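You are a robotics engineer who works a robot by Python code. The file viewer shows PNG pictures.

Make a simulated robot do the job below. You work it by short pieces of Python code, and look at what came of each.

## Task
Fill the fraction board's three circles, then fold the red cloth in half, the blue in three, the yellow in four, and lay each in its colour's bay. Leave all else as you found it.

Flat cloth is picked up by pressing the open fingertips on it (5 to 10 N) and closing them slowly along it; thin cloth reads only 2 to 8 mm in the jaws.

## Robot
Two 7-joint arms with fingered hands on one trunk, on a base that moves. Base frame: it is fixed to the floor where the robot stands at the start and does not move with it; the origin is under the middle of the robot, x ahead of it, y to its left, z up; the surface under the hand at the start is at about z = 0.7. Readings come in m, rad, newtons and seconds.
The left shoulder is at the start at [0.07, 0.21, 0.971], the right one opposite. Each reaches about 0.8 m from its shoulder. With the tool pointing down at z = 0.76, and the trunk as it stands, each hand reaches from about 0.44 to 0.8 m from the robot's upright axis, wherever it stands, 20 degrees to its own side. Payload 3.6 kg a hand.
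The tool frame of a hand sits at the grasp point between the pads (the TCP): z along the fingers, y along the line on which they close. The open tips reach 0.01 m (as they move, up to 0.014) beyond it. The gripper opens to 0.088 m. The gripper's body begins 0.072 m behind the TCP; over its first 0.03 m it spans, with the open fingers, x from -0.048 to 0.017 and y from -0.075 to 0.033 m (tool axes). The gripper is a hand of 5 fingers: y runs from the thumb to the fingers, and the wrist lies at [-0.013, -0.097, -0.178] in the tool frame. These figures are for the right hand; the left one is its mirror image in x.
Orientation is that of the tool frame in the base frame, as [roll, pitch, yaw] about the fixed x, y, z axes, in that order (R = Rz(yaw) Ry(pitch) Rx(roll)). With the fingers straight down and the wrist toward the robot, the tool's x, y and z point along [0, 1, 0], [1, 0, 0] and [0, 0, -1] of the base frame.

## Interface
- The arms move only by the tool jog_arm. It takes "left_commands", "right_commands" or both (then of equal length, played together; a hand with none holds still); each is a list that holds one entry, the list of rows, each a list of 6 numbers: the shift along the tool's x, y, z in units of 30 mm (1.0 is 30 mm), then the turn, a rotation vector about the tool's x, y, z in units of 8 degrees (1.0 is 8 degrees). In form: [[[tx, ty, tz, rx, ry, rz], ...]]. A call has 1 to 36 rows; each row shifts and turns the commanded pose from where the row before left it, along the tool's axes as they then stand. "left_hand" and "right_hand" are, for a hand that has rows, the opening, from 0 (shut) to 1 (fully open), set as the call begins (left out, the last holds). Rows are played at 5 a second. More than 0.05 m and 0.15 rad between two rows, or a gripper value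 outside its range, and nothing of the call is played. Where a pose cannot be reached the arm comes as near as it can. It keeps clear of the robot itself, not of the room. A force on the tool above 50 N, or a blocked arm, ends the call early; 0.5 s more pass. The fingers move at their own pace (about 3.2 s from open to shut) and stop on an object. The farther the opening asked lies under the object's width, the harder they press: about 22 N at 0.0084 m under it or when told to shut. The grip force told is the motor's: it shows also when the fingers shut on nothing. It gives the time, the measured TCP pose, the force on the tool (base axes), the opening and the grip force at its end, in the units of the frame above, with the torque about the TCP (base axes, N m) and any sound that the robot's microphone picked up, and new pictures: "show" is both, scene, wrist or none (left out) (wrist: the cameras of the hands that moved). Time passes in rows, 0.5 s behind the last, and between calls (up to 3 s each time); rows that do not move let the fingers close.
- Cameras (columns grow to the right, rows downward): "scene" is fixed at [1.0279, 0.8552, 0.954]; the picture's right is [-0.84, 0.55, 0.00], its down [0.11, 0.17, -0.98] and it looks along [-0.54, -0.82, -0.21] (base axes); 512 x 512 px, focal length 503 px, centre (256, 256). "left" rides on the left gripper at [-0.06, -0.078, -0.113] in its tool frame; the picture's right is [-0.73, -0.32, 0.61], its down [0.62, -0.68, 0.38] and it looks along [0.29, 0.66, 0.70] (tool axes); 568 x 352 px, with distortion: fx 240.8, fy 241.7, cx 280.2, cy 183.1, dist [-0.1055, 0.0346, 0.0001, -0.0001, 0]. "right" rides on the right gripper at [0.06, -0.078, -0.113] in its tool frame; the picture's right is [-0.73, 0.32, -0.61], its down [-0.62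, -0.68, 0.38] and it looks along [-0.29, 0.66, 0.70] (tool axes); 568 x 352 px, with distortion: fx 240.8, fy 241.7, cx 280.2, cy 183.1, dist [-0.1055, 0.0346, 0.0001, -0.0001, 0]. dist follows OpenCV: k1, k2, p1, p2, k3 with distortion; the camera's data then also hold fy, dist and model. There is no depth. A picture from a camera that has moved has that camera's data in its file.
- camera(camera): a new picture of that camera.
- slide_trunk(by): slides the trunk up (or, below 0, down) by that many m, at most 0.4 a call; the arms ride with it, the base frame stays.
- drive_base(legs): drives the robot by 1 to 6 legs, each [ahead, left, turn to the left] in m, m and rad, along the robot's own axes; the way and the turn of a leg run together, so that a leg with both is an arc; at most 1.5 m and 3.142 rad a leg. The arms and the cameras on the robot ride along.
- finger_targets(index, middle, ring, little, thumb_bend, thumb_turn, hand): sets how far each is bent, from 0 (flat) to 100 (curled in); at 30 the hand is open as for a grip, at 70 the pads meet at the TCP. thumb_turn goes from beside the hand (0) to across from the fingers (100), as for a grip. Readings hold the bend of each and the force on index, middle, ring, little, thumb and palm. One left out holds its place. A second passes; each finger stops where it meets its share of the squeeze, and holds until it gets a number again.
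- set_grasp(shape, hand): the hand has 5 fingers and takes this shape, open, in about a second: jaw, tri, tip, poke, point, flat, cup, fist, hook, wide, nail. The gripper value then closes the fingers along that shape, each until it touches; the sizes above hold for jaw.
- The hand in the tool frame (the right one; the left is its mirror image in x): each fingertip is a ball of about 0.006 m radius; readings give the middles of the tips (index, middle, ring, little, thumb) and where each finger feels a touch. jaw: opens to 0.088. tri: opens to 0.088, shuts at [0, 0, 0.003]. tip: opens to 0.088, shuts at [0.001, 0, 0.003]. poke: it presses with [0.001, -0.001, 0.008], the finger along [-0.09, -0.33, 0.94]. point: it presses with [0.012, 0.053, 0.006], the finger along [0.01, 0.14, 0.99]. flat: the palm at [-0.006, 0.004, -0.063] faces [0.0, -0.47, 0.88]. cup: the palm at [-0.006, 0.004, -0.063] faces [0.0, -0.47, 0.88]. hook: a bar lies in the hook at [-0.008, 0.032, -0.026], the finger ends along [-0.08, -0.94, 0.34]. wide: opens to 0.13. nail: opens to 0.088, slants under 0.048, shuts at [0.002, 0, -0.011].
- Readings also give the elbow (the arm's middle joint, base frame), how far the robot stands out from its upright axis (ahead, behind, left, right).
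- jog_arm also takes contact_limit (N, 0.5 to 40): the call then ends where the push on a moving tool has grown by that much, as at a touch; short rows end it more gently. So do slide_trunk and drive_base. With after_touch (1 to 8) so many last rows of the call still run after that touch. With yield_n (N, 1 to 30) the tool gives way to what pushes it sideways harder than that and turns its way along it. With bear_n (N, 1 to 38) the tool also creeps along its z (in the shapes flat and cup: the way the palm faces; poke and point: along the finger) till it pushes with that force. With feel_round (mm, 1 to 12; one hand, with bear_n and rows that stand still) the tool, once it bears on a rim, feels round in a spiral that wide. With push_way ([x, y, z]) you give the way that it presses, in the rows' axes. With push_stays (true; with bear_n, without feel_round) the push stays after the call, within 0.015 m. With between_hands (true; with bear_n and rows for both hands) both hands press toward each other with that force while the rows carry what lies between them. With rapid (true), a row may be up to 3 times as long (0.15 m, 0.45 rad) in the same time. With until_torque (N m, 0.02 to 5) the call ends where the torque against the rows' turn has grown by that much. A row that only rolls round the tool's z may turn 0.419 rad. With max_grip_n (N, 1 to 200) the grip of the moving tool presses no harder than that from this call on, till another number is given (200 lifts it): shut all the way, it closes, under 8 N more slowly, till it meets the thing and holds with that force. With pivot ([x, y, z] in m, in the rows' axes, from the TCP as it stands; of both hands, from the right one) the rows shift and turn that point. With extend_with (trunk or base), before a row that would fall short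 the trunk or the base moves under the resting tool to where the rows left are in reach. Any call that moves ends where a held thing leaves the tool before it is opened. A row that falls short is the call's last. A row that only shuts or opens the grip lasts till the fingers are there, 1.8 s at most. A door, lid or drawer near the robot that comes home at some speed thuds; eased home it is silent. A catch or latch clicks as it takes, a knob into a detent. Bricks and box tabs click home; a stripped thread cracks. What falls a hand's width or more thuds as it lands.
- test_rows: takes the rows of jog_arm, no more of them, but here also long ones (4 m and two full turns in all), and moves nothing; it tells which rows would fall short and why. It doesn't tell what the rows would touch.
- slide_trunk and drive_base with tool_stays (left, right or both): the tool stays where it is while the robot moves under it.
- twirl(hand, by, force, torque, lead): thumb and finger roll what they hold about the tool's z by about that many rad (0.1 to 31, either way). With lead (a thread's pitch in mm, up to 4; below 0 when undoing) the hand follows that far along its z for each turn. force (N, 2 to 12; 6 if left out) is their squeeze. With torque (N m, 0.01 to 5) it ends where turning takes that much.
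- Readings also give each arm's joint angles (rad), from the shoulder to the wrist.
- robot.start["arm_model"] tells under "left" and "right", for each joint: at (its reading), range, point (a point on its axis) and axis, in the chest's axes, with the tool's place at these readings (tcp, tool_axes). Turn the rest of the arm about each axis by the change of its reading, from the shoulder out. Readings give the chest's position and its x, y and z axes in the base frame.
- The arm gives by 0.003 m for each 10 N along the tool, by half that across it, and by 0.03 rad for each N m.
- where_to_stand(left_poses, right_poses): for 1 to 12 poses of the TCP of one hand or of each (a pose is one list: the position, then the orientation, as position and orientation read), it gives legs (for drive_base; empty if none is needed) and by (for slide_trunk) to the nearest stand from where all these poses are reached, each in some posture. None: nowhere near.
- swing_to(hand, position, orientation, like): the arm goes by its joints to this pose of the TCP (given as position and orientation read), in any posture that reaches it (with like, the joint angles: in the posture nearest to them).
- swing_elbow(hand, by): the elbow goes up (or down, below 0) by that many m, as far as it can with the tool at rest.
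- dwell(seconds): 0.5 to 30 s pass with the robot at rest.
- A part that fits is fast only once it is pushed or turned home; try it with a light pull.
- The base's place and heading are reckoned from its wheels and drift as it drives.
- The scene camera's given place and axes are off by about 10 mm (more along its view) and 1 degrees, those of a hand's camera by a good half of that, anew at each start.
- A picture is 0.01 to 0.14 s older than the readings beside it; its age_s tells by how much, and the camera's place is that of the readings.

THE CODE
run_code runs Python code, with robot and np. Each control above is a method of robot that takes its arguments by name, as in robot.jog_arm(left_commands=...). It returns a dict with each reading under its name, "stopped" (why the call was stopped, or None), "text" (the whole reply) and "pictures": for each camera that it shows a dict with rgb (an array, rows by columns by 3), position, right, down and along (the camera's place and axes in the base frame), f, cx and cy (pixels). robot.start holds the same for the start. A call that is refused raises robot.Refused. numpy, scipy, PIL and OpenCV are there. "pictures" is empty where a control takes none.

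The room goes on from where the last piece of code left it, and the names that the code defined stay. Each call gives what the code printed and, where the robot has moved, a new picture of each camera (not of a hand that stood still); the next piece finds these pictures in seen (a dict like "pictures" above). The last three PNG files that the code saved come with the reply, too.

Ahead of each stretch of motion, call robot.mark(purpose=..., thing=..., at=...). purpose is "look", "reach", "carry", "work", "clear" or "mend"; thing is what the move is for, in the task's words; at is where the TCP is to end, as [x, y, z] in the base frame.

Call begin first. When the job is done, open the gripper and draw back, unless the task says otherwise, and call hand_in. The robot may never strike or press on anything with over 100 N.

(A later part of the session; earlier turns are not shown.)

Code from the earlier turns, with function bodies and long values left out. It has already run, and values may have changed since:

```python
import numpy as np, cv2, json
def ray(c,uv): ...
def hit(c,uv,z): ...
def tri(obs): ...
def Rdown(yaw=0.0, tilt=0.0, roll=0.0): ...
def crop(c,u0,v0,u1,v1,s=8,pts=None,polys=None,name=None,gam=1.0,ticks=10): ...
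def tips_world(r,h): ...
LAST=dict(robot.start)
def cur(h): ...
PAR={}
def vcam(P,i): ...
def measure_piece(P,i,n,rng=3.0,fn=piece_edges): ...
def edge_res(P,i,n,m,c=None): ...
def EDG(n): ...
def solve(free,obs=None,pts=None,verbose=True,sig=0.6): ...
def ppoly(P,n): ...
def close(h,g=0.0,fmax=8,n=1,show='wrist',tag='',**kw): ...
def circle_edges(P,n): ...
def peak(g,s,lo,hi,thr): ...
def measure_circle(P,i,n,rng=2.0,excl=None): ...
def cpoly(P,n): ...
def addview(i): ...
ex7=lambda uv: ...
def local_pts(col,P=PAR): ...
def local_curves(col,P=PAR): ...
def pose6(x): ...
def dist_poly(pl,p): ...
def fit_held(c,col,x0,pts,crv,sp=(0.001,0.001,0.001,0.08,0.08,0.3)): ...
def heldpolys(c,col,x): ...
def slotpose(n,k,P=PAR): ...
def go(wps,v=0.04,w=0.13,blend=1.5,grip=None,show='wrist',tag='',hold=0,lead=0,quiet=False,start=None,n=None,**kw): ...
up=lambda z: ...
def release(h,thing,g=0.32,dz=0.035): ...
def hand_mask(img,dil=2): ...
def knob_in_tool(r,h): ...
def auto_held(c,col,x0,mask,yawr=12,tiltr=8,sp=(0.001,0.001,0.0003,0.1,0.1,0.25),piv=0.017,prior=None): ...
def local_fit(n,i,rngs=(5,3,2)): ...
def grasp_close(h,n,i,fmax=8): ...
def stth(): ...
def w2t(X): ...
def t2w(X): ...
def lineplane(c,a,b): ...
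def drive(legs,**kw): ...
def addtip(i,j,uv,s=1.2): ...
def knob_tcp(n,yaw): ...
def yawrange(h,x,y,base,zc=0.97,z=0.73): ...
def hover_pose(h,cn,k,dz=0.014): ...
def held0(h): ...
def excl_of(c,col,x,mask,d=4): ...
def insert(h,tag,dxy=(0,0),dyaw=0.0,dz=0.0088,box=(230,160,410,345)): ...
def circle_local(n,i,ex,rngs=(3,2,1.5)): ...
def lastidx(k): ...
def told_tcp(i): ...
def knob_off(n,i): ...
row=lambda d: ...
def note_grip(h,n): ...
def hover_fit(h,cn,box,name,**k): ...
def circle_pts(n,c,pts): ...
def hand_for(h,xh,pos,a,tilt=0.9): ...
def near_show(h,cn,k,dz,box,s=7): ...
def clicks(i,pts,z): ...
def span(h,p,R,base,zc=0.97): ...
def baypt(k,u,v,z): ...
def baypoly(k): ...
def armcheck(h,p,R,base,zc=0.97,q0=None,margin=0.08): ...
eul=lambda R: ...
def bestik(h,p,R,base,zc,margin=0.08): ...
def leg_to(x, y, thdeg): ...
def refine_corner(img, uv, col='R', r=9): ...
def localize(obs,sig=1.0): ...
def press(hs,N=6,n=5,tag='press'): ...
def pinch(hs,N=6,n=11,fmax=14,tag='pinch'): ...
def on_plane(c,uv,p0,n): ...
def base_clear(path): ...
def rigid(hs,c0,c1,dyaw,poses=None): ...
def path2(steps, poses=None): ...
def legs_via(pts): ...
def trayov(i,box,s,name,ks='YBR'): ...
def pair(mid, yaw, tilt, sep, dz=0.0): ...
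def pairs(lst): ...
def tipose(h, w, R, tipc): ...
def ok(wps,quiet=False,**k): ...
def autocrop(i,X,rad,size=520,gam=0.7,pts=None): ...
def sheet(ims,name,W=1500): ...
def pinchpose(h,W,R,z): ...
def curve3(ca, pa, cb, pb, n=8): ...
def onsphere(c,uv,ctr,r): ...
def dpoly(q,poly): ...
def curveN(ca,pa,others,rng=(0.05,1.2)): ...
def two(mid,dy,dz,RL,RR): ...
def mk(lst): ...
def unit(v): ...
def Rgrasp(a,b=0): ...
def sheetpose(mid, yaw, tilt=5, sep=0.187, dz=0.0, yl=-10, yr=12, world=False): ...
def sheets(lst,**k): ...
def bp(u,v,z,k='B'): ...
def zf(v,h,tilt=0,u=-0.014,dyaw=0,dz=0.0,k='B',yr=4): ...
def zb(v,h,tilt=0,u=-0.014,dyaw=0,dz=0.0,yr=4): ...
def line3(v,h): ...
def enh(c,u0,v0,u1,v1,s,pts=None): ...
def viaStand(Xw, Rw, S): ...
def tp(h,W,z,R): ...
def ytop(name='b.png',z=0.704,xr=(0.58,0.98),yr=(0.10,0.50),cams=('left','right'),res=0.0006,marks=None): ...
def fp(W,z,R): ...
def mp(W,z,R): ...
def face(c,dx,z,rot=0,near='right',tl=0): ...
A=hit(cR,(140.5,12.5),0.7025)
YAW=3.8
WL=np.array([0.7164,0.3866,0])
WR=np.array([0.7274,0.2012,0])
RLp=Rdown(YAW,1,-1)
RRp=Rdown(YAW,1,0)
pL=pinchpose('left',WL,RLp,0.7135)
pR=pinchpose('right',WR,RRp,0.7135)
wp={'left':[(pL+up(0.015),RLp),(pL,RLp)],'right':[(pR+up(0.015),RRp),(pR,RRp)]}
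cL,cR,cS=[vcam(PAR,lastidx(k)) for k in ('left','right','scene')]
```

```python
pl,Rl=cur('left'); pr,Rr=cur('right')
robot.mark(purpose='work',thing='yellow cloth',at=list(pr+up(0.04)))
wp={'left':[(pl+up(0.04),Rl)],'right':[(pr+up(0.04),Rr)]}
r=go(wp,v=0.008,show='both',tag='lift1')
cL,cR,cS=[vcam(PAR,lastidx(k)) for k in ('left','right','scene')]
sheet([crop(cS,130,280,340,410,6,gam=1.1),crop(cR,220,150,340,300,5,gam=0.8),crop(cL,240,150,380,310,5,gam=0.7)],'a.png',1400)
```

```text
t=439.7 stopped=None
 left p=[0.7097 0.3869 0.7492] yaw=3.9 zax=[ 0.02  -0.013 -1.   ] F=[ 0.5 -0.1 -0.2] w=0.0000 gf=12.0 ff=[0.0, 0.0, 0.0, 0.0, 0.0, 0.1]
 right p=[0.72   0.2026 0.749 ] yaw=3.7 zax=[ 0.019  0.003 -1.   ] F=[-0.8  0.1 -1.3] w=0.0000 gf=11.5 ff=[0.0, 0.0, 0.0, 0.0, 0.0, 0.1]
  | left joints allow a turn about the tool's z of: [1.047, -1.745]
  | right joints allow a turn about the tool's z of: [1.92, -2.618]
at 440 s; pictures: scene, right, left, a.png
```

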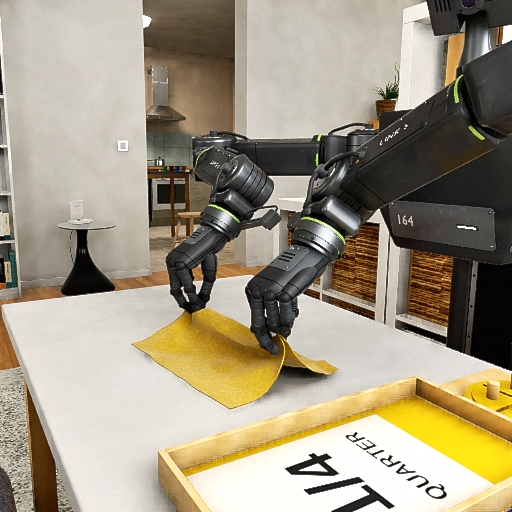

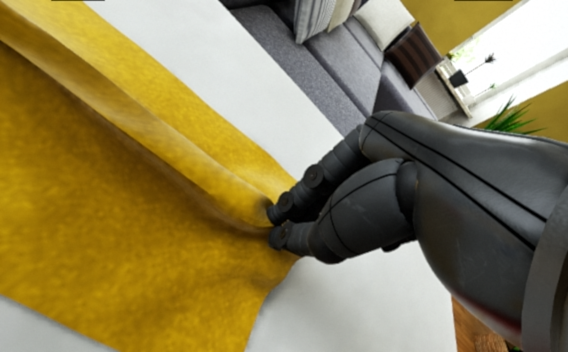

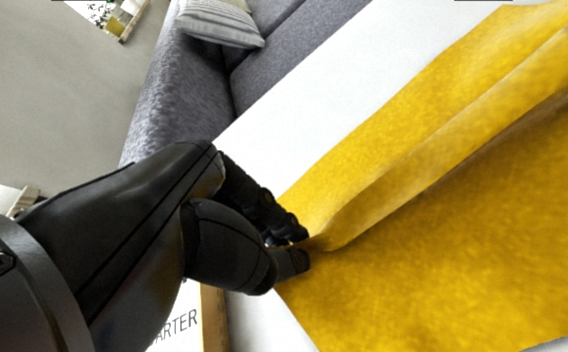

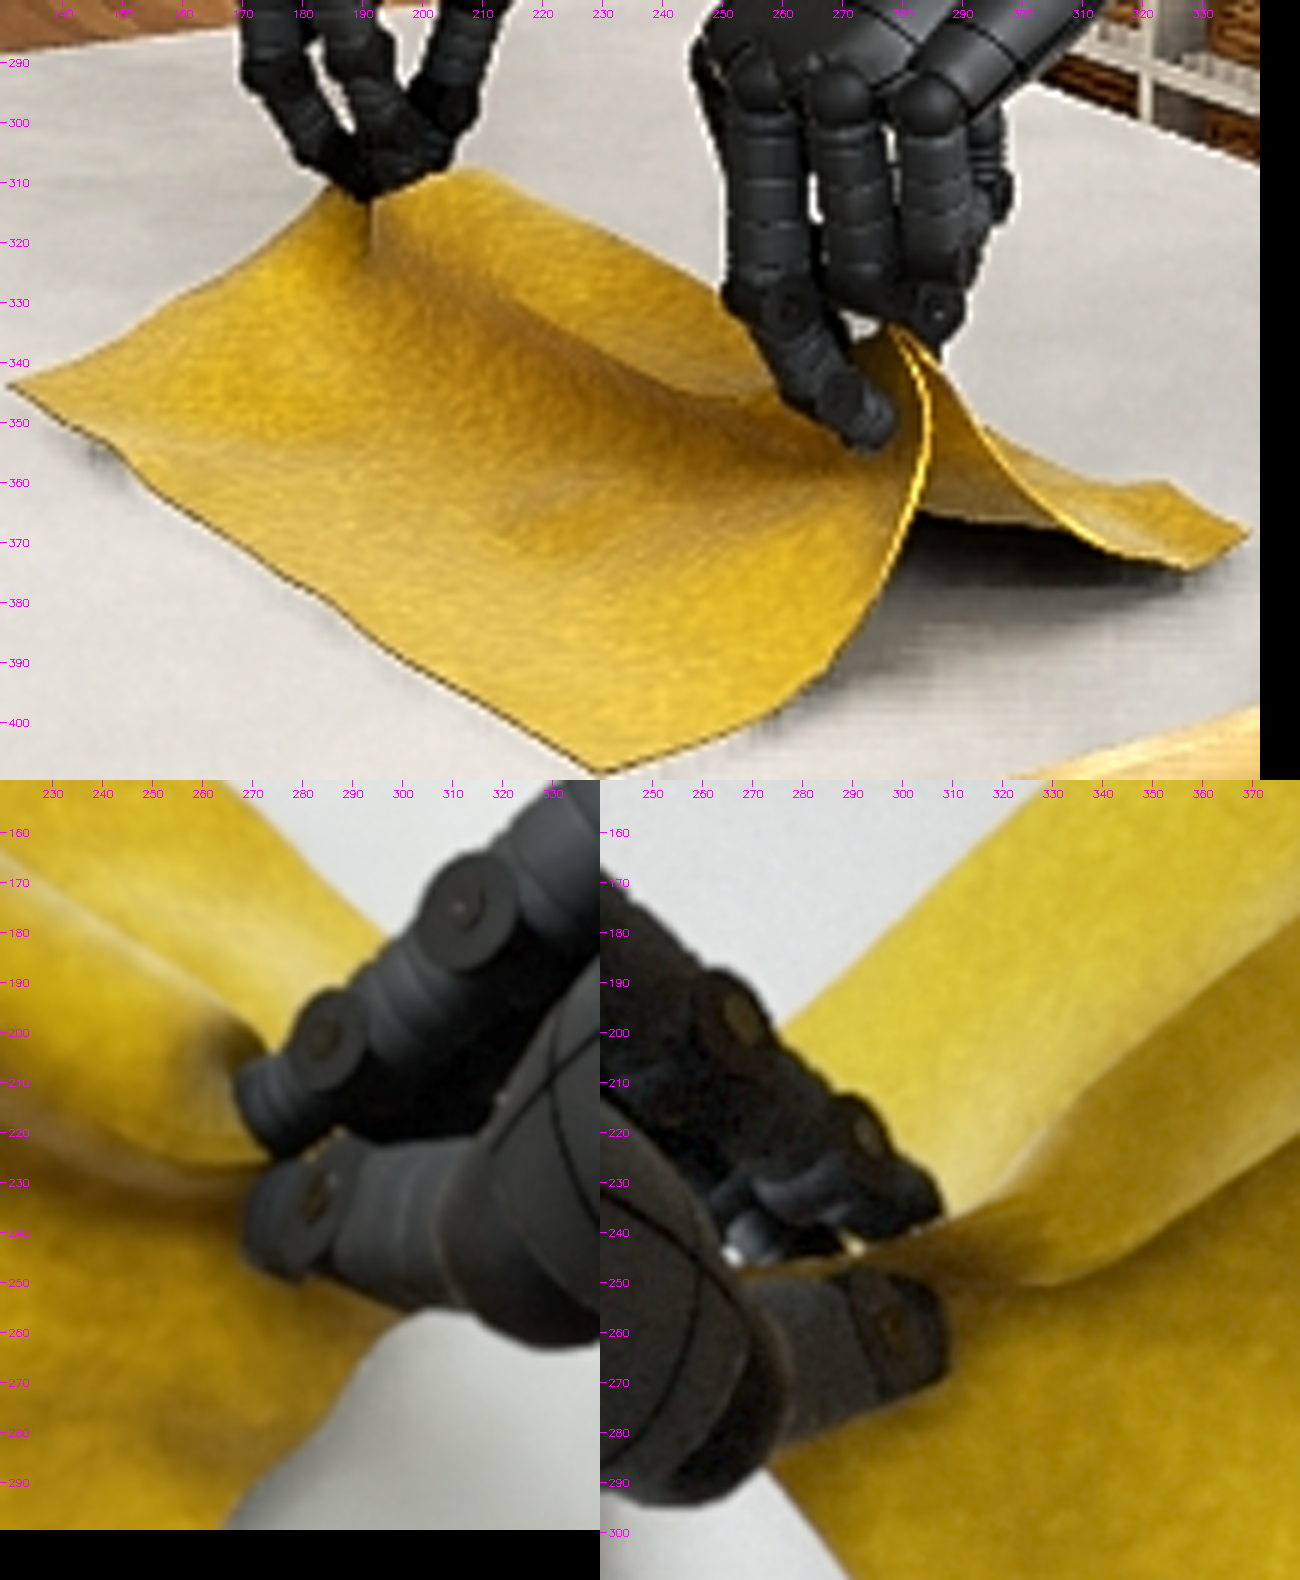

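```python
pl,Rl=cur('left'); pr,Rr=cur('right')
robot.mark(purpose='work',thing='yellow cloth',at=[pr[0],pr[1],0.85])
wp={'left':[(np.array([pl[0],pl[1]+0.001,0.85]),Rl)],'right':[(np.array([pr[0],pr[1]-0.001,0.85]),Rr)]}
if ok(wp,v=0.015):
    r=go(wp,v=0.015,show='both',tag='hangY',hold=1)
cL,cR,cS=[vcam(PAR,lastidx(k)) for k in ('left','right','scene')]
sheet([crop(cS,160,210,340,400,6,gam=1.1)],'a.png',1400)
```

```text
t=442.1 stopped=None
 left p=[0.7101 0.3879 0.8497] yaw=3.9 zax=[ 0.019 -0.015 -1.   ] F=[0.7 0.5 0.1] w=0.0000 gf=12.2 ff=[0.0, 0.0, 0.0, 0.0, 0.0, 0.0]
 right p=[0.72   0.2015 0.8493] yaw=3.7 zax=[ 0.019  0.003 -1.   ] F=[-0.3  0.5 -1.3] w=0.0000 gf=11.8 ff=[0.1, 0.0, 0.1, 0.1, 0.0, 0.1]
  | left joints allow a turn about the tool's z of: [2.618, -1.571]
  | right joints allow a turn about the tool's z of: [1.571, -2.269]
at 442 s; pictures: scene, right, left, a.png
```

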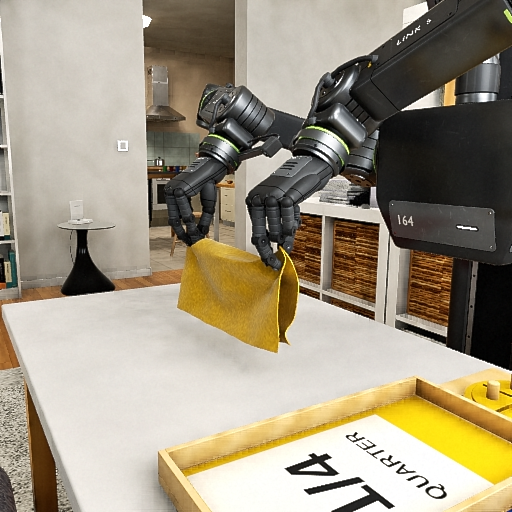

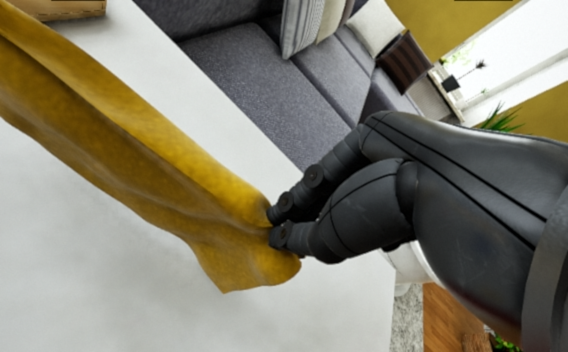

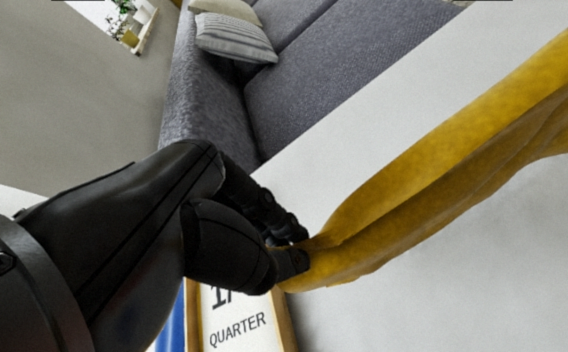

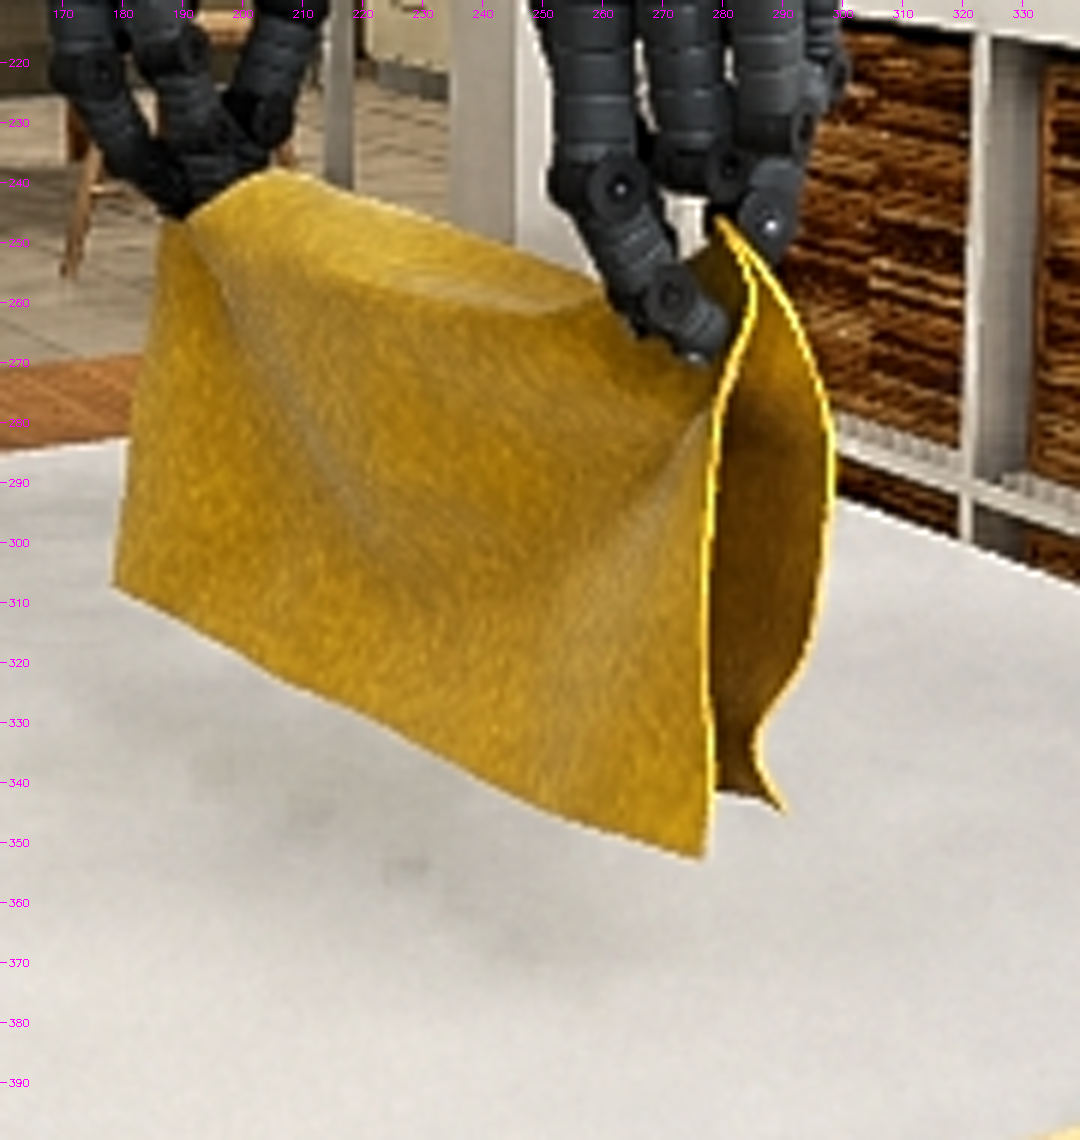

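```python
def hity(c,uv,y):
    d=ray(c,uv)[0]; o=np.asarray(c['position']); return o+d*(y-o[1])/d[1]
Aed=[(280,246),(285,257),(280,277),(277.5,305),(278,335),(277,353)]
Bed=[(280,246),(291,260),(298,283),(294,318),(286,332),(291,345)]
for nm,e in (('A',Aed),('B',Bed)):
    P=np.array([hity(cS,u,0.416) for u in e]); print(nm,P[-1],'len',np.linalg.norm(np.diff(P,axis=0),axis=1).sum(),'apex',P[0])
print('D',hity(cS,(178,307),0.178))
print('C',hity(cR,(223,293),0.174), hity(cR,(223,293),0.168),hity(cR,(223,293),0.18))
print(t2w(cur('left')[0]),t2w(cur('right')[0]))
sheet([crop(cR,130,140,330,310,5,gam=0.7),crop(cL,260,160,460,310,4,gam=0.7)],'a.png',1900)
```

```text
A [0.7269 0.416  0.7503] len 0.12205864469443473 apex [0.7258 0.416  0.8695]
B [0.7078 0.416  0.7558] len 0.12683884546381477 apex [0.7258 0.416  0.8695]
D [0.7371 0.178  0.7454]
C [0.7067 0.174  0.7385] [0.7117 0.168  0.722 ] [0.7018 0.18   0.755 ]
[0.7173 0.3875 0.8497] [0.7279 0.2012 0.8493]
at 442 s; pictures: a.png
```

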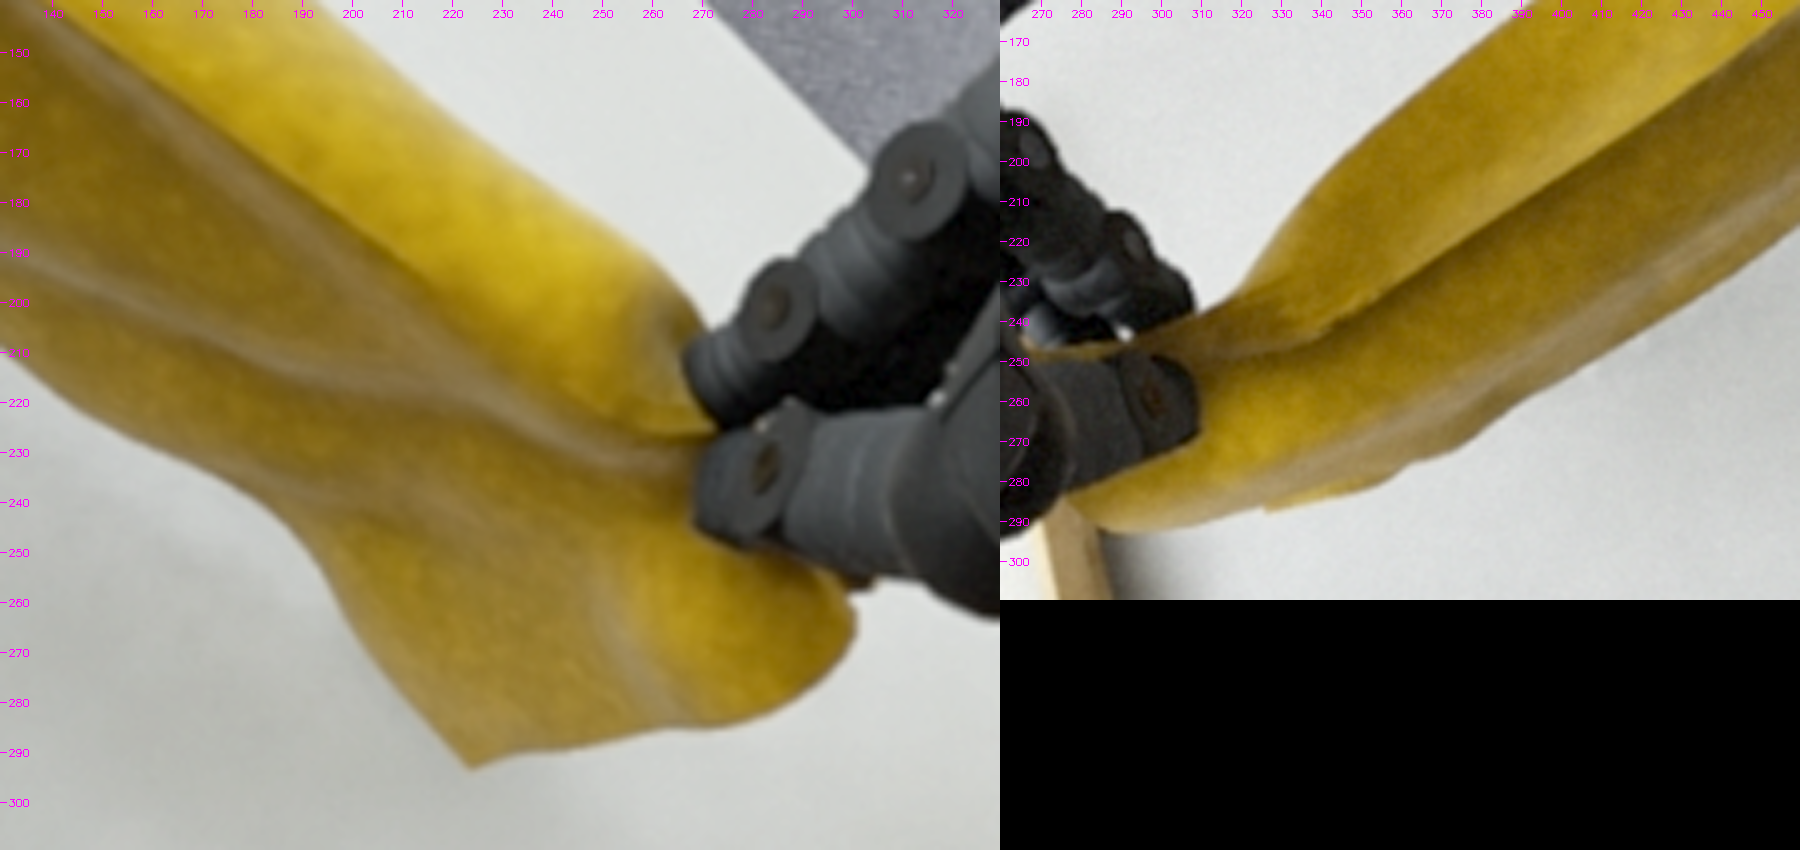

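```python
pl,Rl=cur('left'); pr,Rr=cur('right')
ex=np.array([np.cos(np.radians(2.0)),np.sin(np.radians(2.0)),0])
path=[(-0.012,0.812,0),(0.012,0.793,-5),(0.05,0.765,-13),(0.082,0.738,-20),(0.102,0.722,-24)]
wp={'left':[],'right':[]}
for s,z,t in path:
    for h,p0,ro in (('left',pl,-1),('right',pr,0)):
        q=p0+ex*s; q[2]=z; wp[h].append((q,Rdown(3.8,t,ro)))
robot.mark(purpose='work',thing='yellow cloth',at=list(wp['right'][-1][0]))
if ok(wp,v=0.012):
    r=go(wp,v=[0.015,0.012,0.012,0.012,0.01],show='both',tag='layY',hold=1)
    cL,cR,cS=[vcam(PAR,lastidx(k)) for k in ('left','right','scene')]
    sheet([crop(cS,100,290,310,430,6,gam=1.1)],'a.png',1400)
    ytop(cams=('left','right'),z=0.706)
```

```text
t=446.1 stopped=None
 left p=[0.8115 0.3912 0.7227] yaw=4.2 zax=[-0.406 -0.04  -0.913] F=[1.2 0.9 0.4] w=0.0000 gf=11.9 ff=[0.0, 0.1, 0.1, 0.0, 0.0, 0.0]
 right p=[0.8217 0.205  0.7219] yaw=3.9 zax=[-0.409 -0.025 -0.912] F=[-0.2 -0.7 -0.1] w=0.0000 gf=11.3 ff=[0.1, 0.0, 0.0, 0.0, 0.0, 0.0]
  | left joints allow a turn about the tool's z of: [1.396, -0.873]
  | right joints allow a turn about the tool's z of: [1.047, -1.222]
at 446 s; pictures: scene, right, left, a.png, b.png
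```

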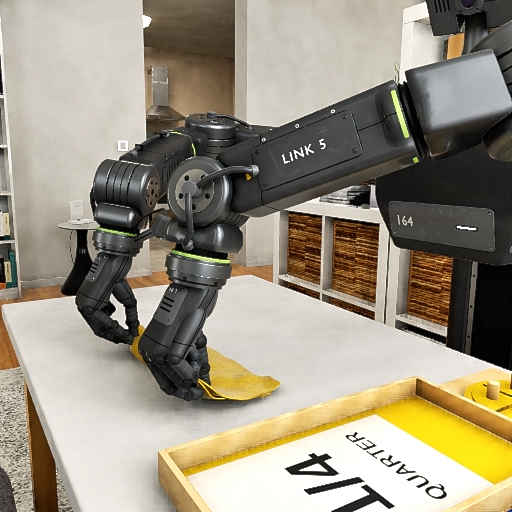

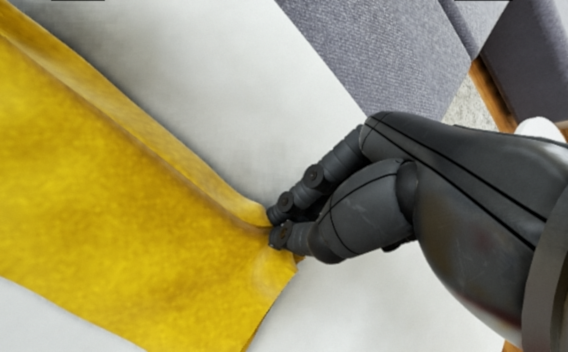

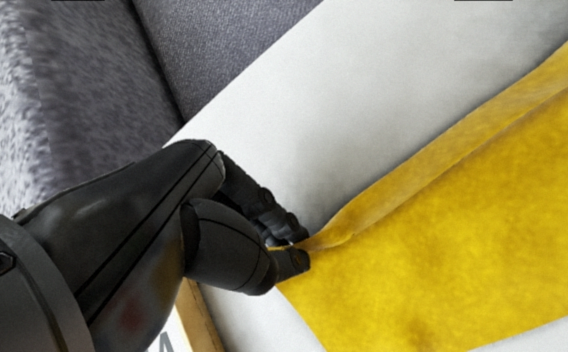

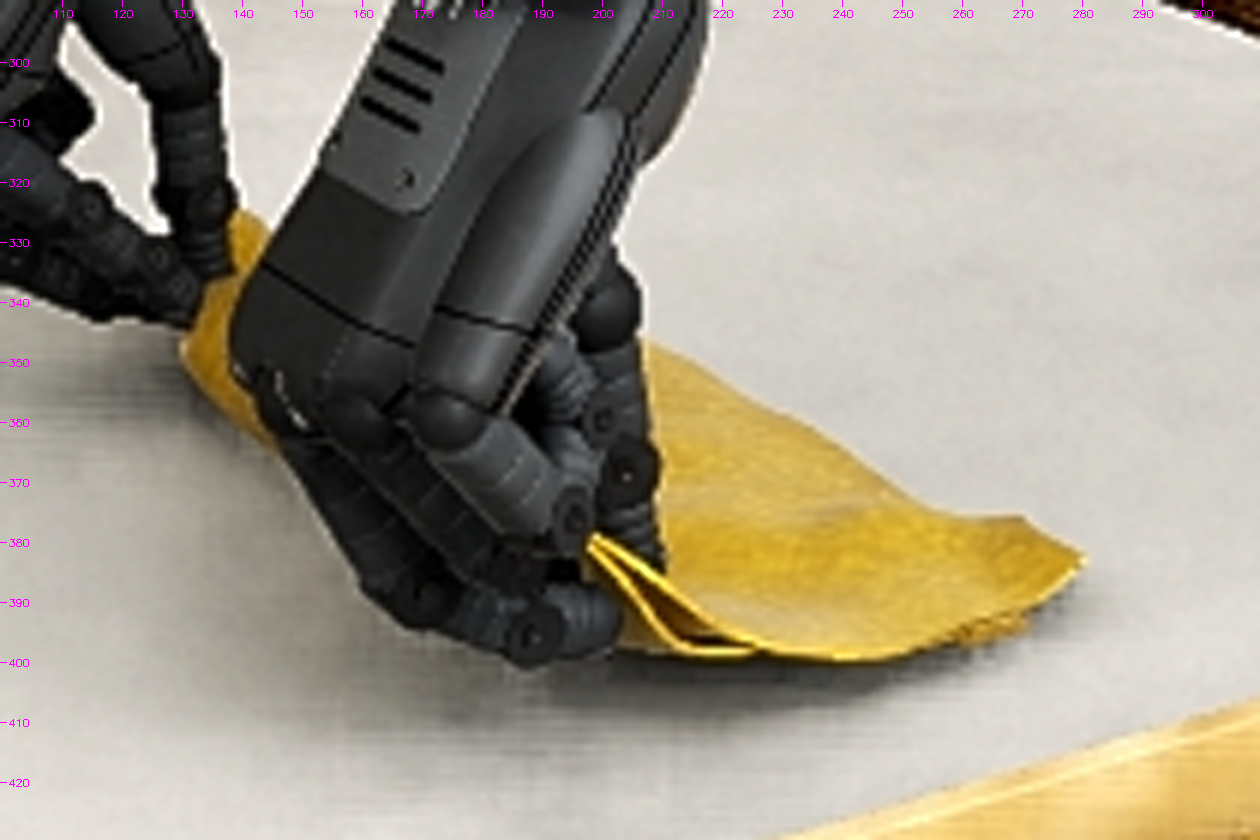

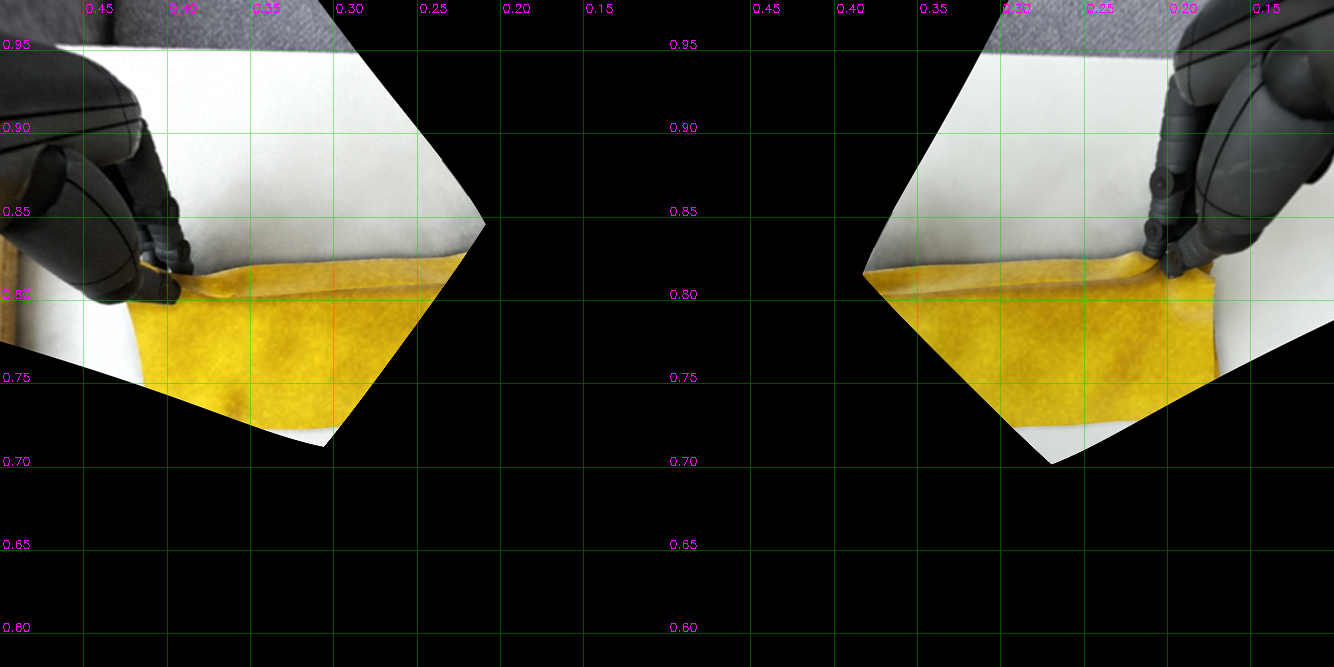

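```python
pl,Rl=cur('left'); pr,Rr=cur('right')
robot.mark(purpose='clear',thing='yellow cloth',at=list(pr+[0.02,0,0.07]))
wp={h:[(p0+ex*0.006+up(0.003),R0)] for h,p0,R0 in (('left',pl,Rl),('right',pr,Rr))}
r=go(wp,n=7,grip={'left':0.4,'right':0.4},show=None,tag='relY')
wp={h:[(p0+ex*0.03+up(0.008),R0),(p0+ex*0.045+up(0.03),Rdown(3.8,-18,0)),(p0+ex*0.0+up(0.085)+[0,sg*0.02,0],Rdown(3.8-sg*25,-8,0))] for h,p0,R0,sg in (('left',pl,Rl,1),('right',pr,Rr,-1))}
if ok(wp,v=[0.008,0.012,0.02]):
    r=go(wp,v=[0.008,0.012,0.02],show='both',tag='relY2')
    cL,cR,cS=[vcam(PAR,lastidx(k)) for k in ('left','right','scene')]
    sheet([crop(cS,90,310,300,420,7,gam=1.1)],'a.png',1400)
    ytop(cams=('left','right'),z=0.706)
```

```text
t=448.8 stopped=None
 left p=[0.8176 0.3915 0.7259] yaw=4.2 zax=[-0.405 -0.04  -0.914] F=[1.4 1.3 0.4] w=0.0359 gf=0.1 ff=[0.0, 0.0, 0.1, 0.0, 0.0, 0.0]
 right p=[0.8277 0.2056 0.7249] yaw=3.9 zax=[-0.409 -0.026 -0.912] F=[-0.4  0.4 -0.1] w=0.0363 gf=0.1 ff=[0.0, 0.0, 0.0, 0.0, 0.0, 0.0]
  | left joints allow a turn about the tool's z of: [1.396, -0.873]
  | right joints allow a turn about the tool's z of: [0.873, -1.222]
t=451.7 stopped=None
 left p=[0.8115 0.4114 0.807 ] yaw=-21.5 zax=[-0.128  0.045 -0.991] F=[1.4 0.8 0.1] w=0.0359 gf=0.0 ff=[0.1, 0.0, 0.0, 0.0, 0.0, 0.1]
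 right p=[0.8212 0.1853 0.807 ] yaw=28.6 zax=[-0.121 -0.069 -0.99 ] F=[-0.1  0.2 -0.3] w=0.0363 gf=0.1 ff=[0.0, 0.1, 0.1, 0.0, 0.1, 0.0]
  | left joints allow a turn about the tool's z of: [1.396, -1.396]
  | right joints allow a turn about the tool's z of: [1.571, -1.047]
at 452 s; pictures: scene, right, left, a.png, b.png
```

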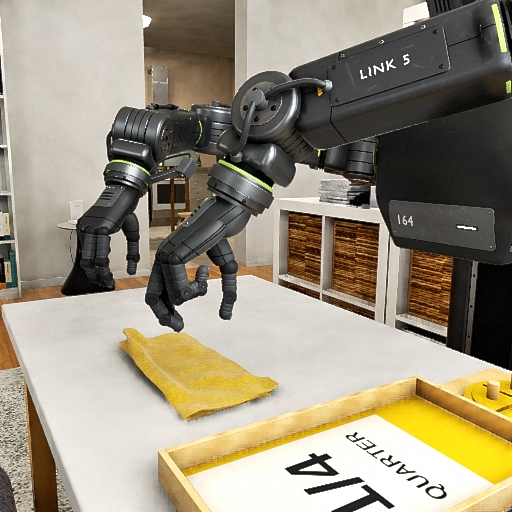

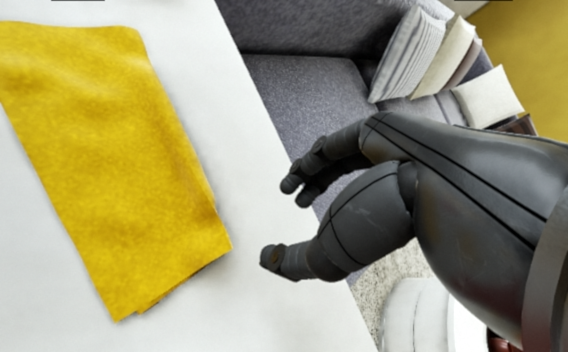

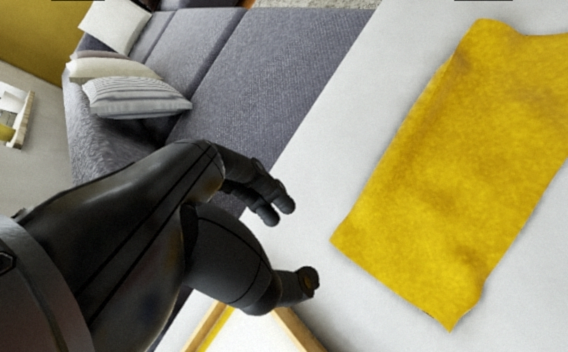

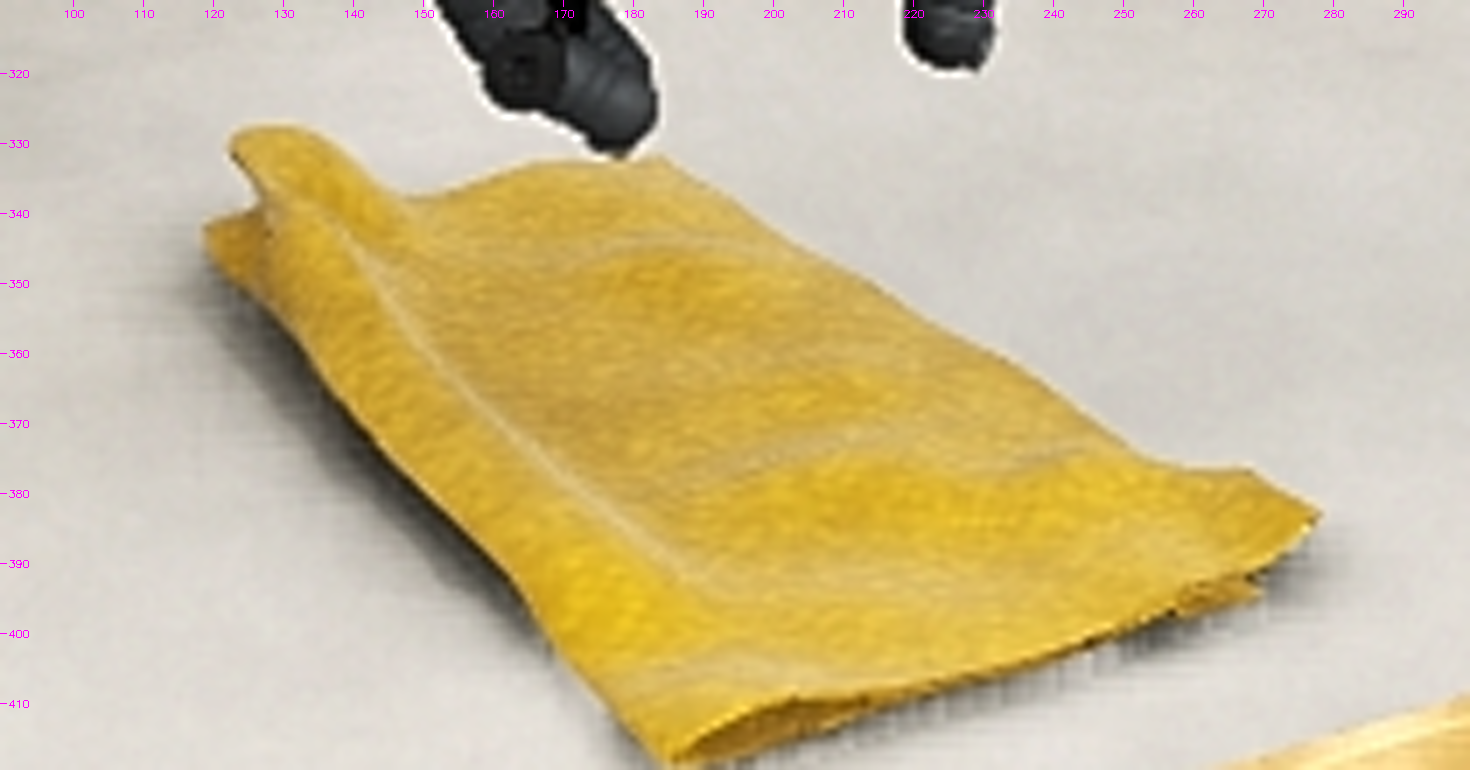

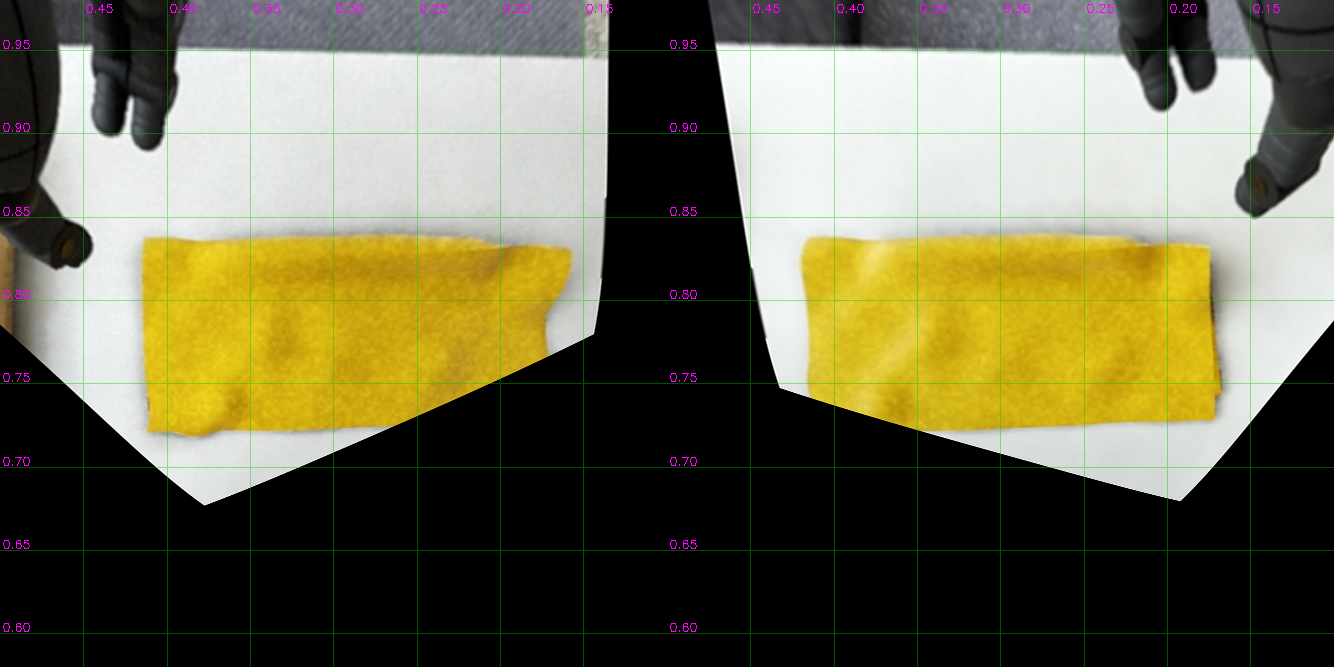

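```python
sheet([crop(cR,100,190,250,335,6,gam=0.8),crop(cS,110,318,160,362,14,gam=1.0),crop(cL,430,5,560,90,6,gam=0.8)],'a.png',1700)
print('top ridge end',tri([(cR,(231,249)),(cL,(480,19)),(cS,(124,329))]))
print('lower ridge end', hity(cS,(118.5,343),0.173))
print('C',tri([(cR,(115,322)),(cS,(183,332))]),'D',hit(cR,(141,314),0.7025))
print('B',tri([(cL,(450,331)),(cS,(278,383))]),'A',hit(cS,(270,394.5),0.7025),'fold L',tri([(cL,(331,240)),(cS,(185,419))]))
```

```text
top ridge end (array([0.8209, 0.1781, 0.7265]), [array([-1.8,  0.2]), array([-0.1, -0. ]), array([-1. , -0.4])])
lower ridge end [0.8265 0.173  0.7049]
C (array([0.7277, 0.1719, 0.7033]), [array([-1.4,  0.3]), array([-0.6,  0. ])]) D [0.7447 0.1665 0.7025]
B (array([0.7213, 0.4105, 0.7115]), [array([0.4, 0.8]), array([-0.4,  0.1])]) A [0.7341 0.4143 0.7025] fold L (array([0.837 , 0.4127, 0.7015]), [array([-0. , -0.1]), array([0.1, 0. ])])
at 452 s; pictures: a.png
```

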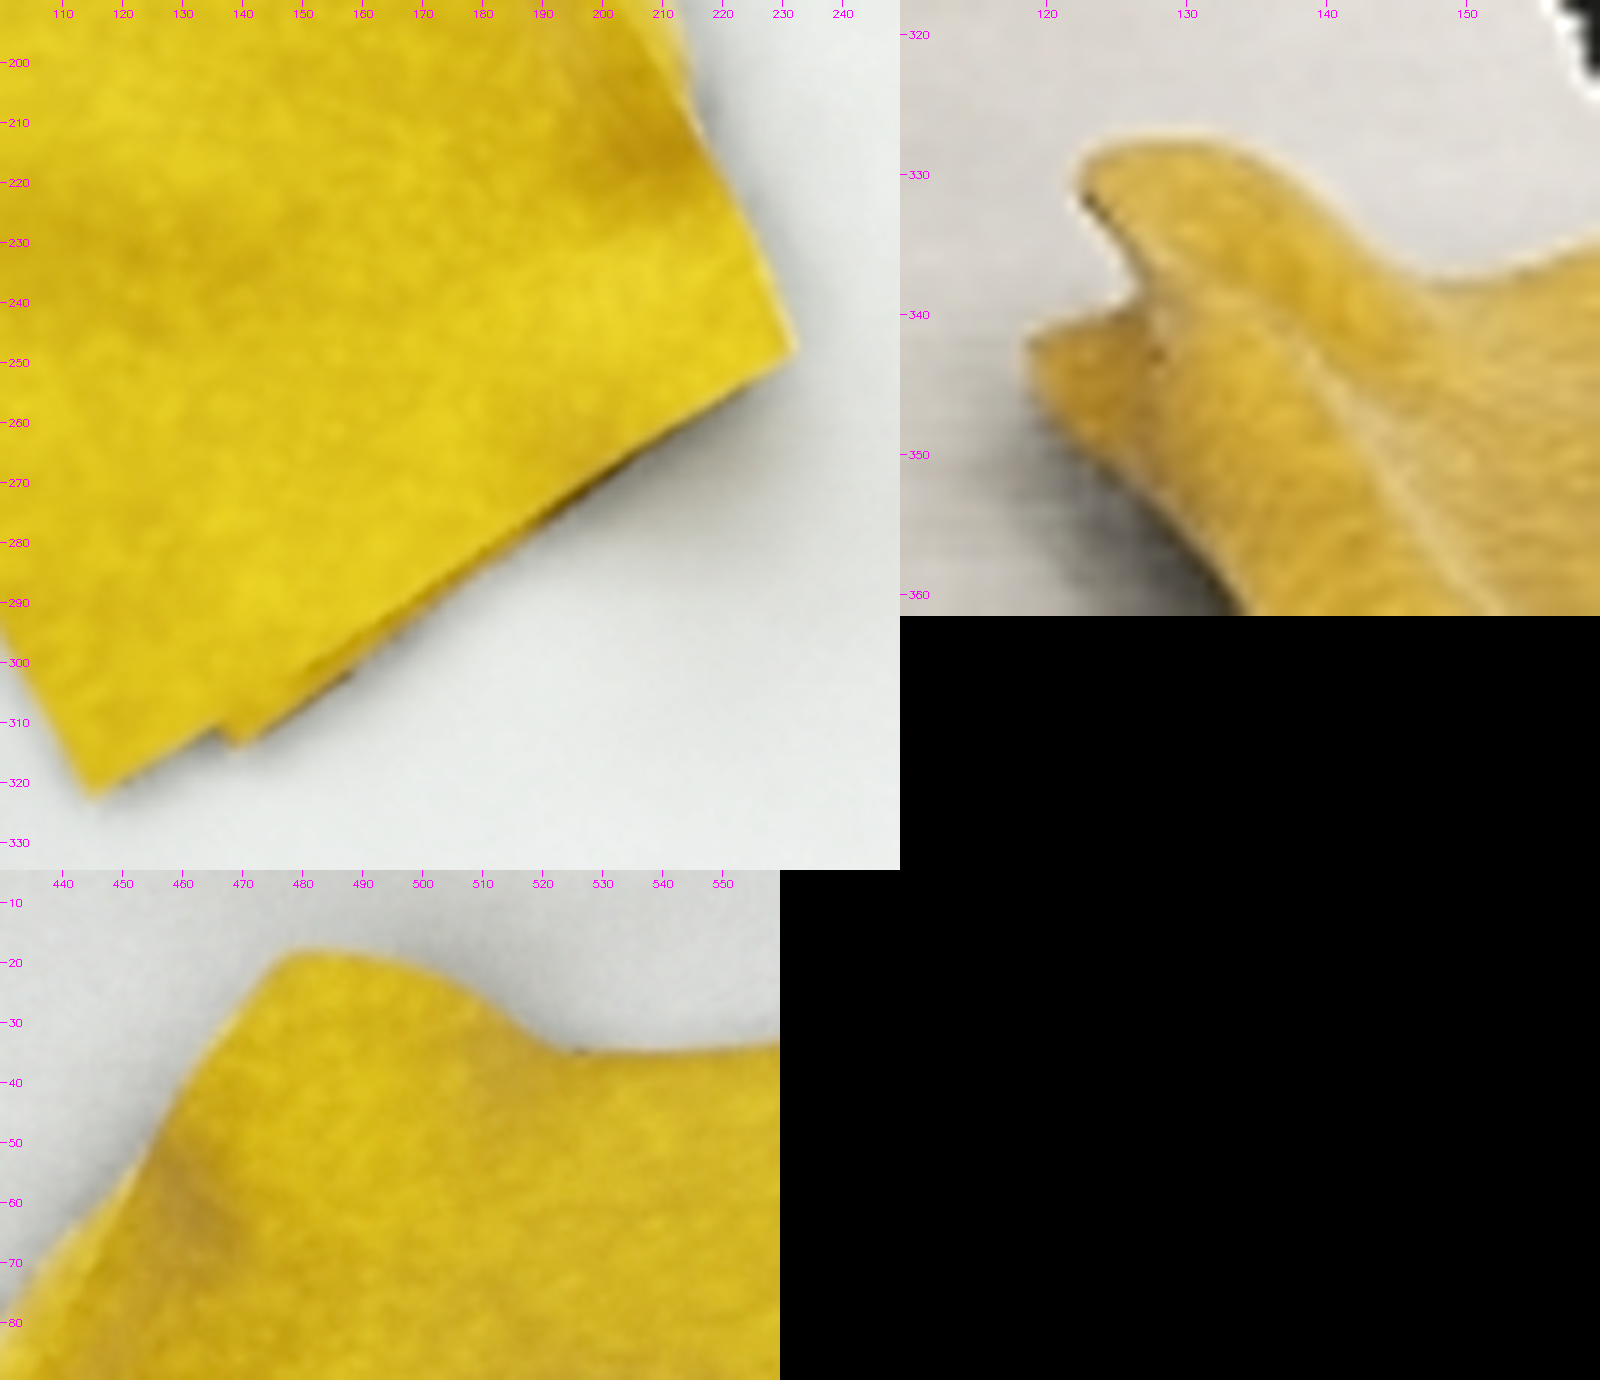

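```python
def tpose(h,thumb,yaw,z,half=0.0335,tl=1):
    R=Rdown(yaw,tl,0); p=w2t([thumb[0],thumb[1],0])+R[:,1]*half; p[2]=z; return (p,R)
patR=lambda z:tpose('right',(0.814,0.188),80,z); patL=lambda z:tpose('left',(0.823,0.386),-89,z)
def face2(c,dx,z,rot=0,tl=0,ro=0):
    e=np.array([np.cos(np.radians(rot)),np.sin(np.radians(rot)),0]); m=w2t([c[0],c[1],z])
    return {'left':(m+e*dx,Rdown(-90+rot,1+tl,-ro)),'right':(m-e*dx,Rdown(90+rot,1-tl,-ro))}
print(face2((0.79,0.29),0.036,0.72,0,10,6)['left'][1][:,2],face2((0.79,0.29),0.036,0.72,0,10,6)['right'][1][:,2])
for dx,ro in ((0.036,0),(0.036,4),(0.036,7),(0.04,4)):
    c=(0.791,0.2925); b=0.765
    seq=[{'left':patL(0.76),'right':patR(0.76)},{'left':patL(0.714),'right':patR(0.714)},{'left':patL(0.745),'right':patR(0.745)},
         {'left':(w2t([0.835,0.345,0.745]),Rdown(-90,1,-ro)),'right':(w2t([0.745,0.225,0.745]),Rdown(90,1,-ro))},
         face2(c,dx,0.745,0,0,ro),face2(c,dx,0.713,0,0,ro),face2(c,dx,0.86,0,0,ro),face2((b,0.515),dx,0.85,-1.7,0,ro),face2((b,0.525),dx,0.80,-1.7,0,ro),face2((b,0.62),dx,0.725,-1.7,12,ro)]
    wp={h:[s[h] for s in seq] for h in ('left','right')}
    print(dx,ro,ok(wp,v=0.04))
```

```text
[-0.1045 -0.1898 -0.9762] [ 0.1045 -0.1556 -0.9823]
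NOT OK 31 right hand would fall short: row 30, 31 (row 30: joint 2 at its end (1 is at the shoulder); short by 0.021 m and 0.035 rad; no clear posture reaches the last pose from here; it does with the base 0.1 m ahead and 0.0 to the left; it does with the tool turned by [0.367, -0.367, 0.07] rad about the base axes; with extend_with the robot looks for a place from which the rows are in reach)
left fingertips at the last pose,
0.036 0 False
NOT OK 31 right hand would fall short: row 30, 31 (row 30: joint 2 at its end (1 is at the shoulder); short by 0.015 m and 0.035 rad; no clear posture reaches the last pose from here; it does with the base 0.1 m ahead and 0.0 to the left; it does with the tool turned by [0.524, 0.0, 0.035] rad about the base axes; with extend_with the robot looks for a place from which the rows are in reach)
left fingertips at the last pose, a
0.036 4 False
NOT OK 31 left hand would fall short: row 31 (row 31: joint 5, 6 at its end (1 is at the shoulder); short by 0.008 m and 0.017 rad; no clear posture reaches the last pose from here; it does with the base 0.1 m ahead and 0.0 to the left; it does with the tool turned by [0.262, -0.017, -0.035] rad about the base axes; with extend_with the robot looks for a place from which the rows are in reach)
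right hand would fall short: row 
0.036 7 False
NOT OK 31 right hand would fall short: row 30, 31 (row 30: joint 2 at its end (1 is at the shoulder); short by 0.014 m and 0.017 rad; no clear posture reaches the last pose from here; it does with the base 0.1 m ahead and 0.0 to the left; it does with the tool turned by [0.175, -0.192, 0.052] rad about the base axes; with extend_with the robot looks for a place from which the rows are in reach)
left fingertips at the last pose
0.04 4 False
at 452 s; pictures: scene
```

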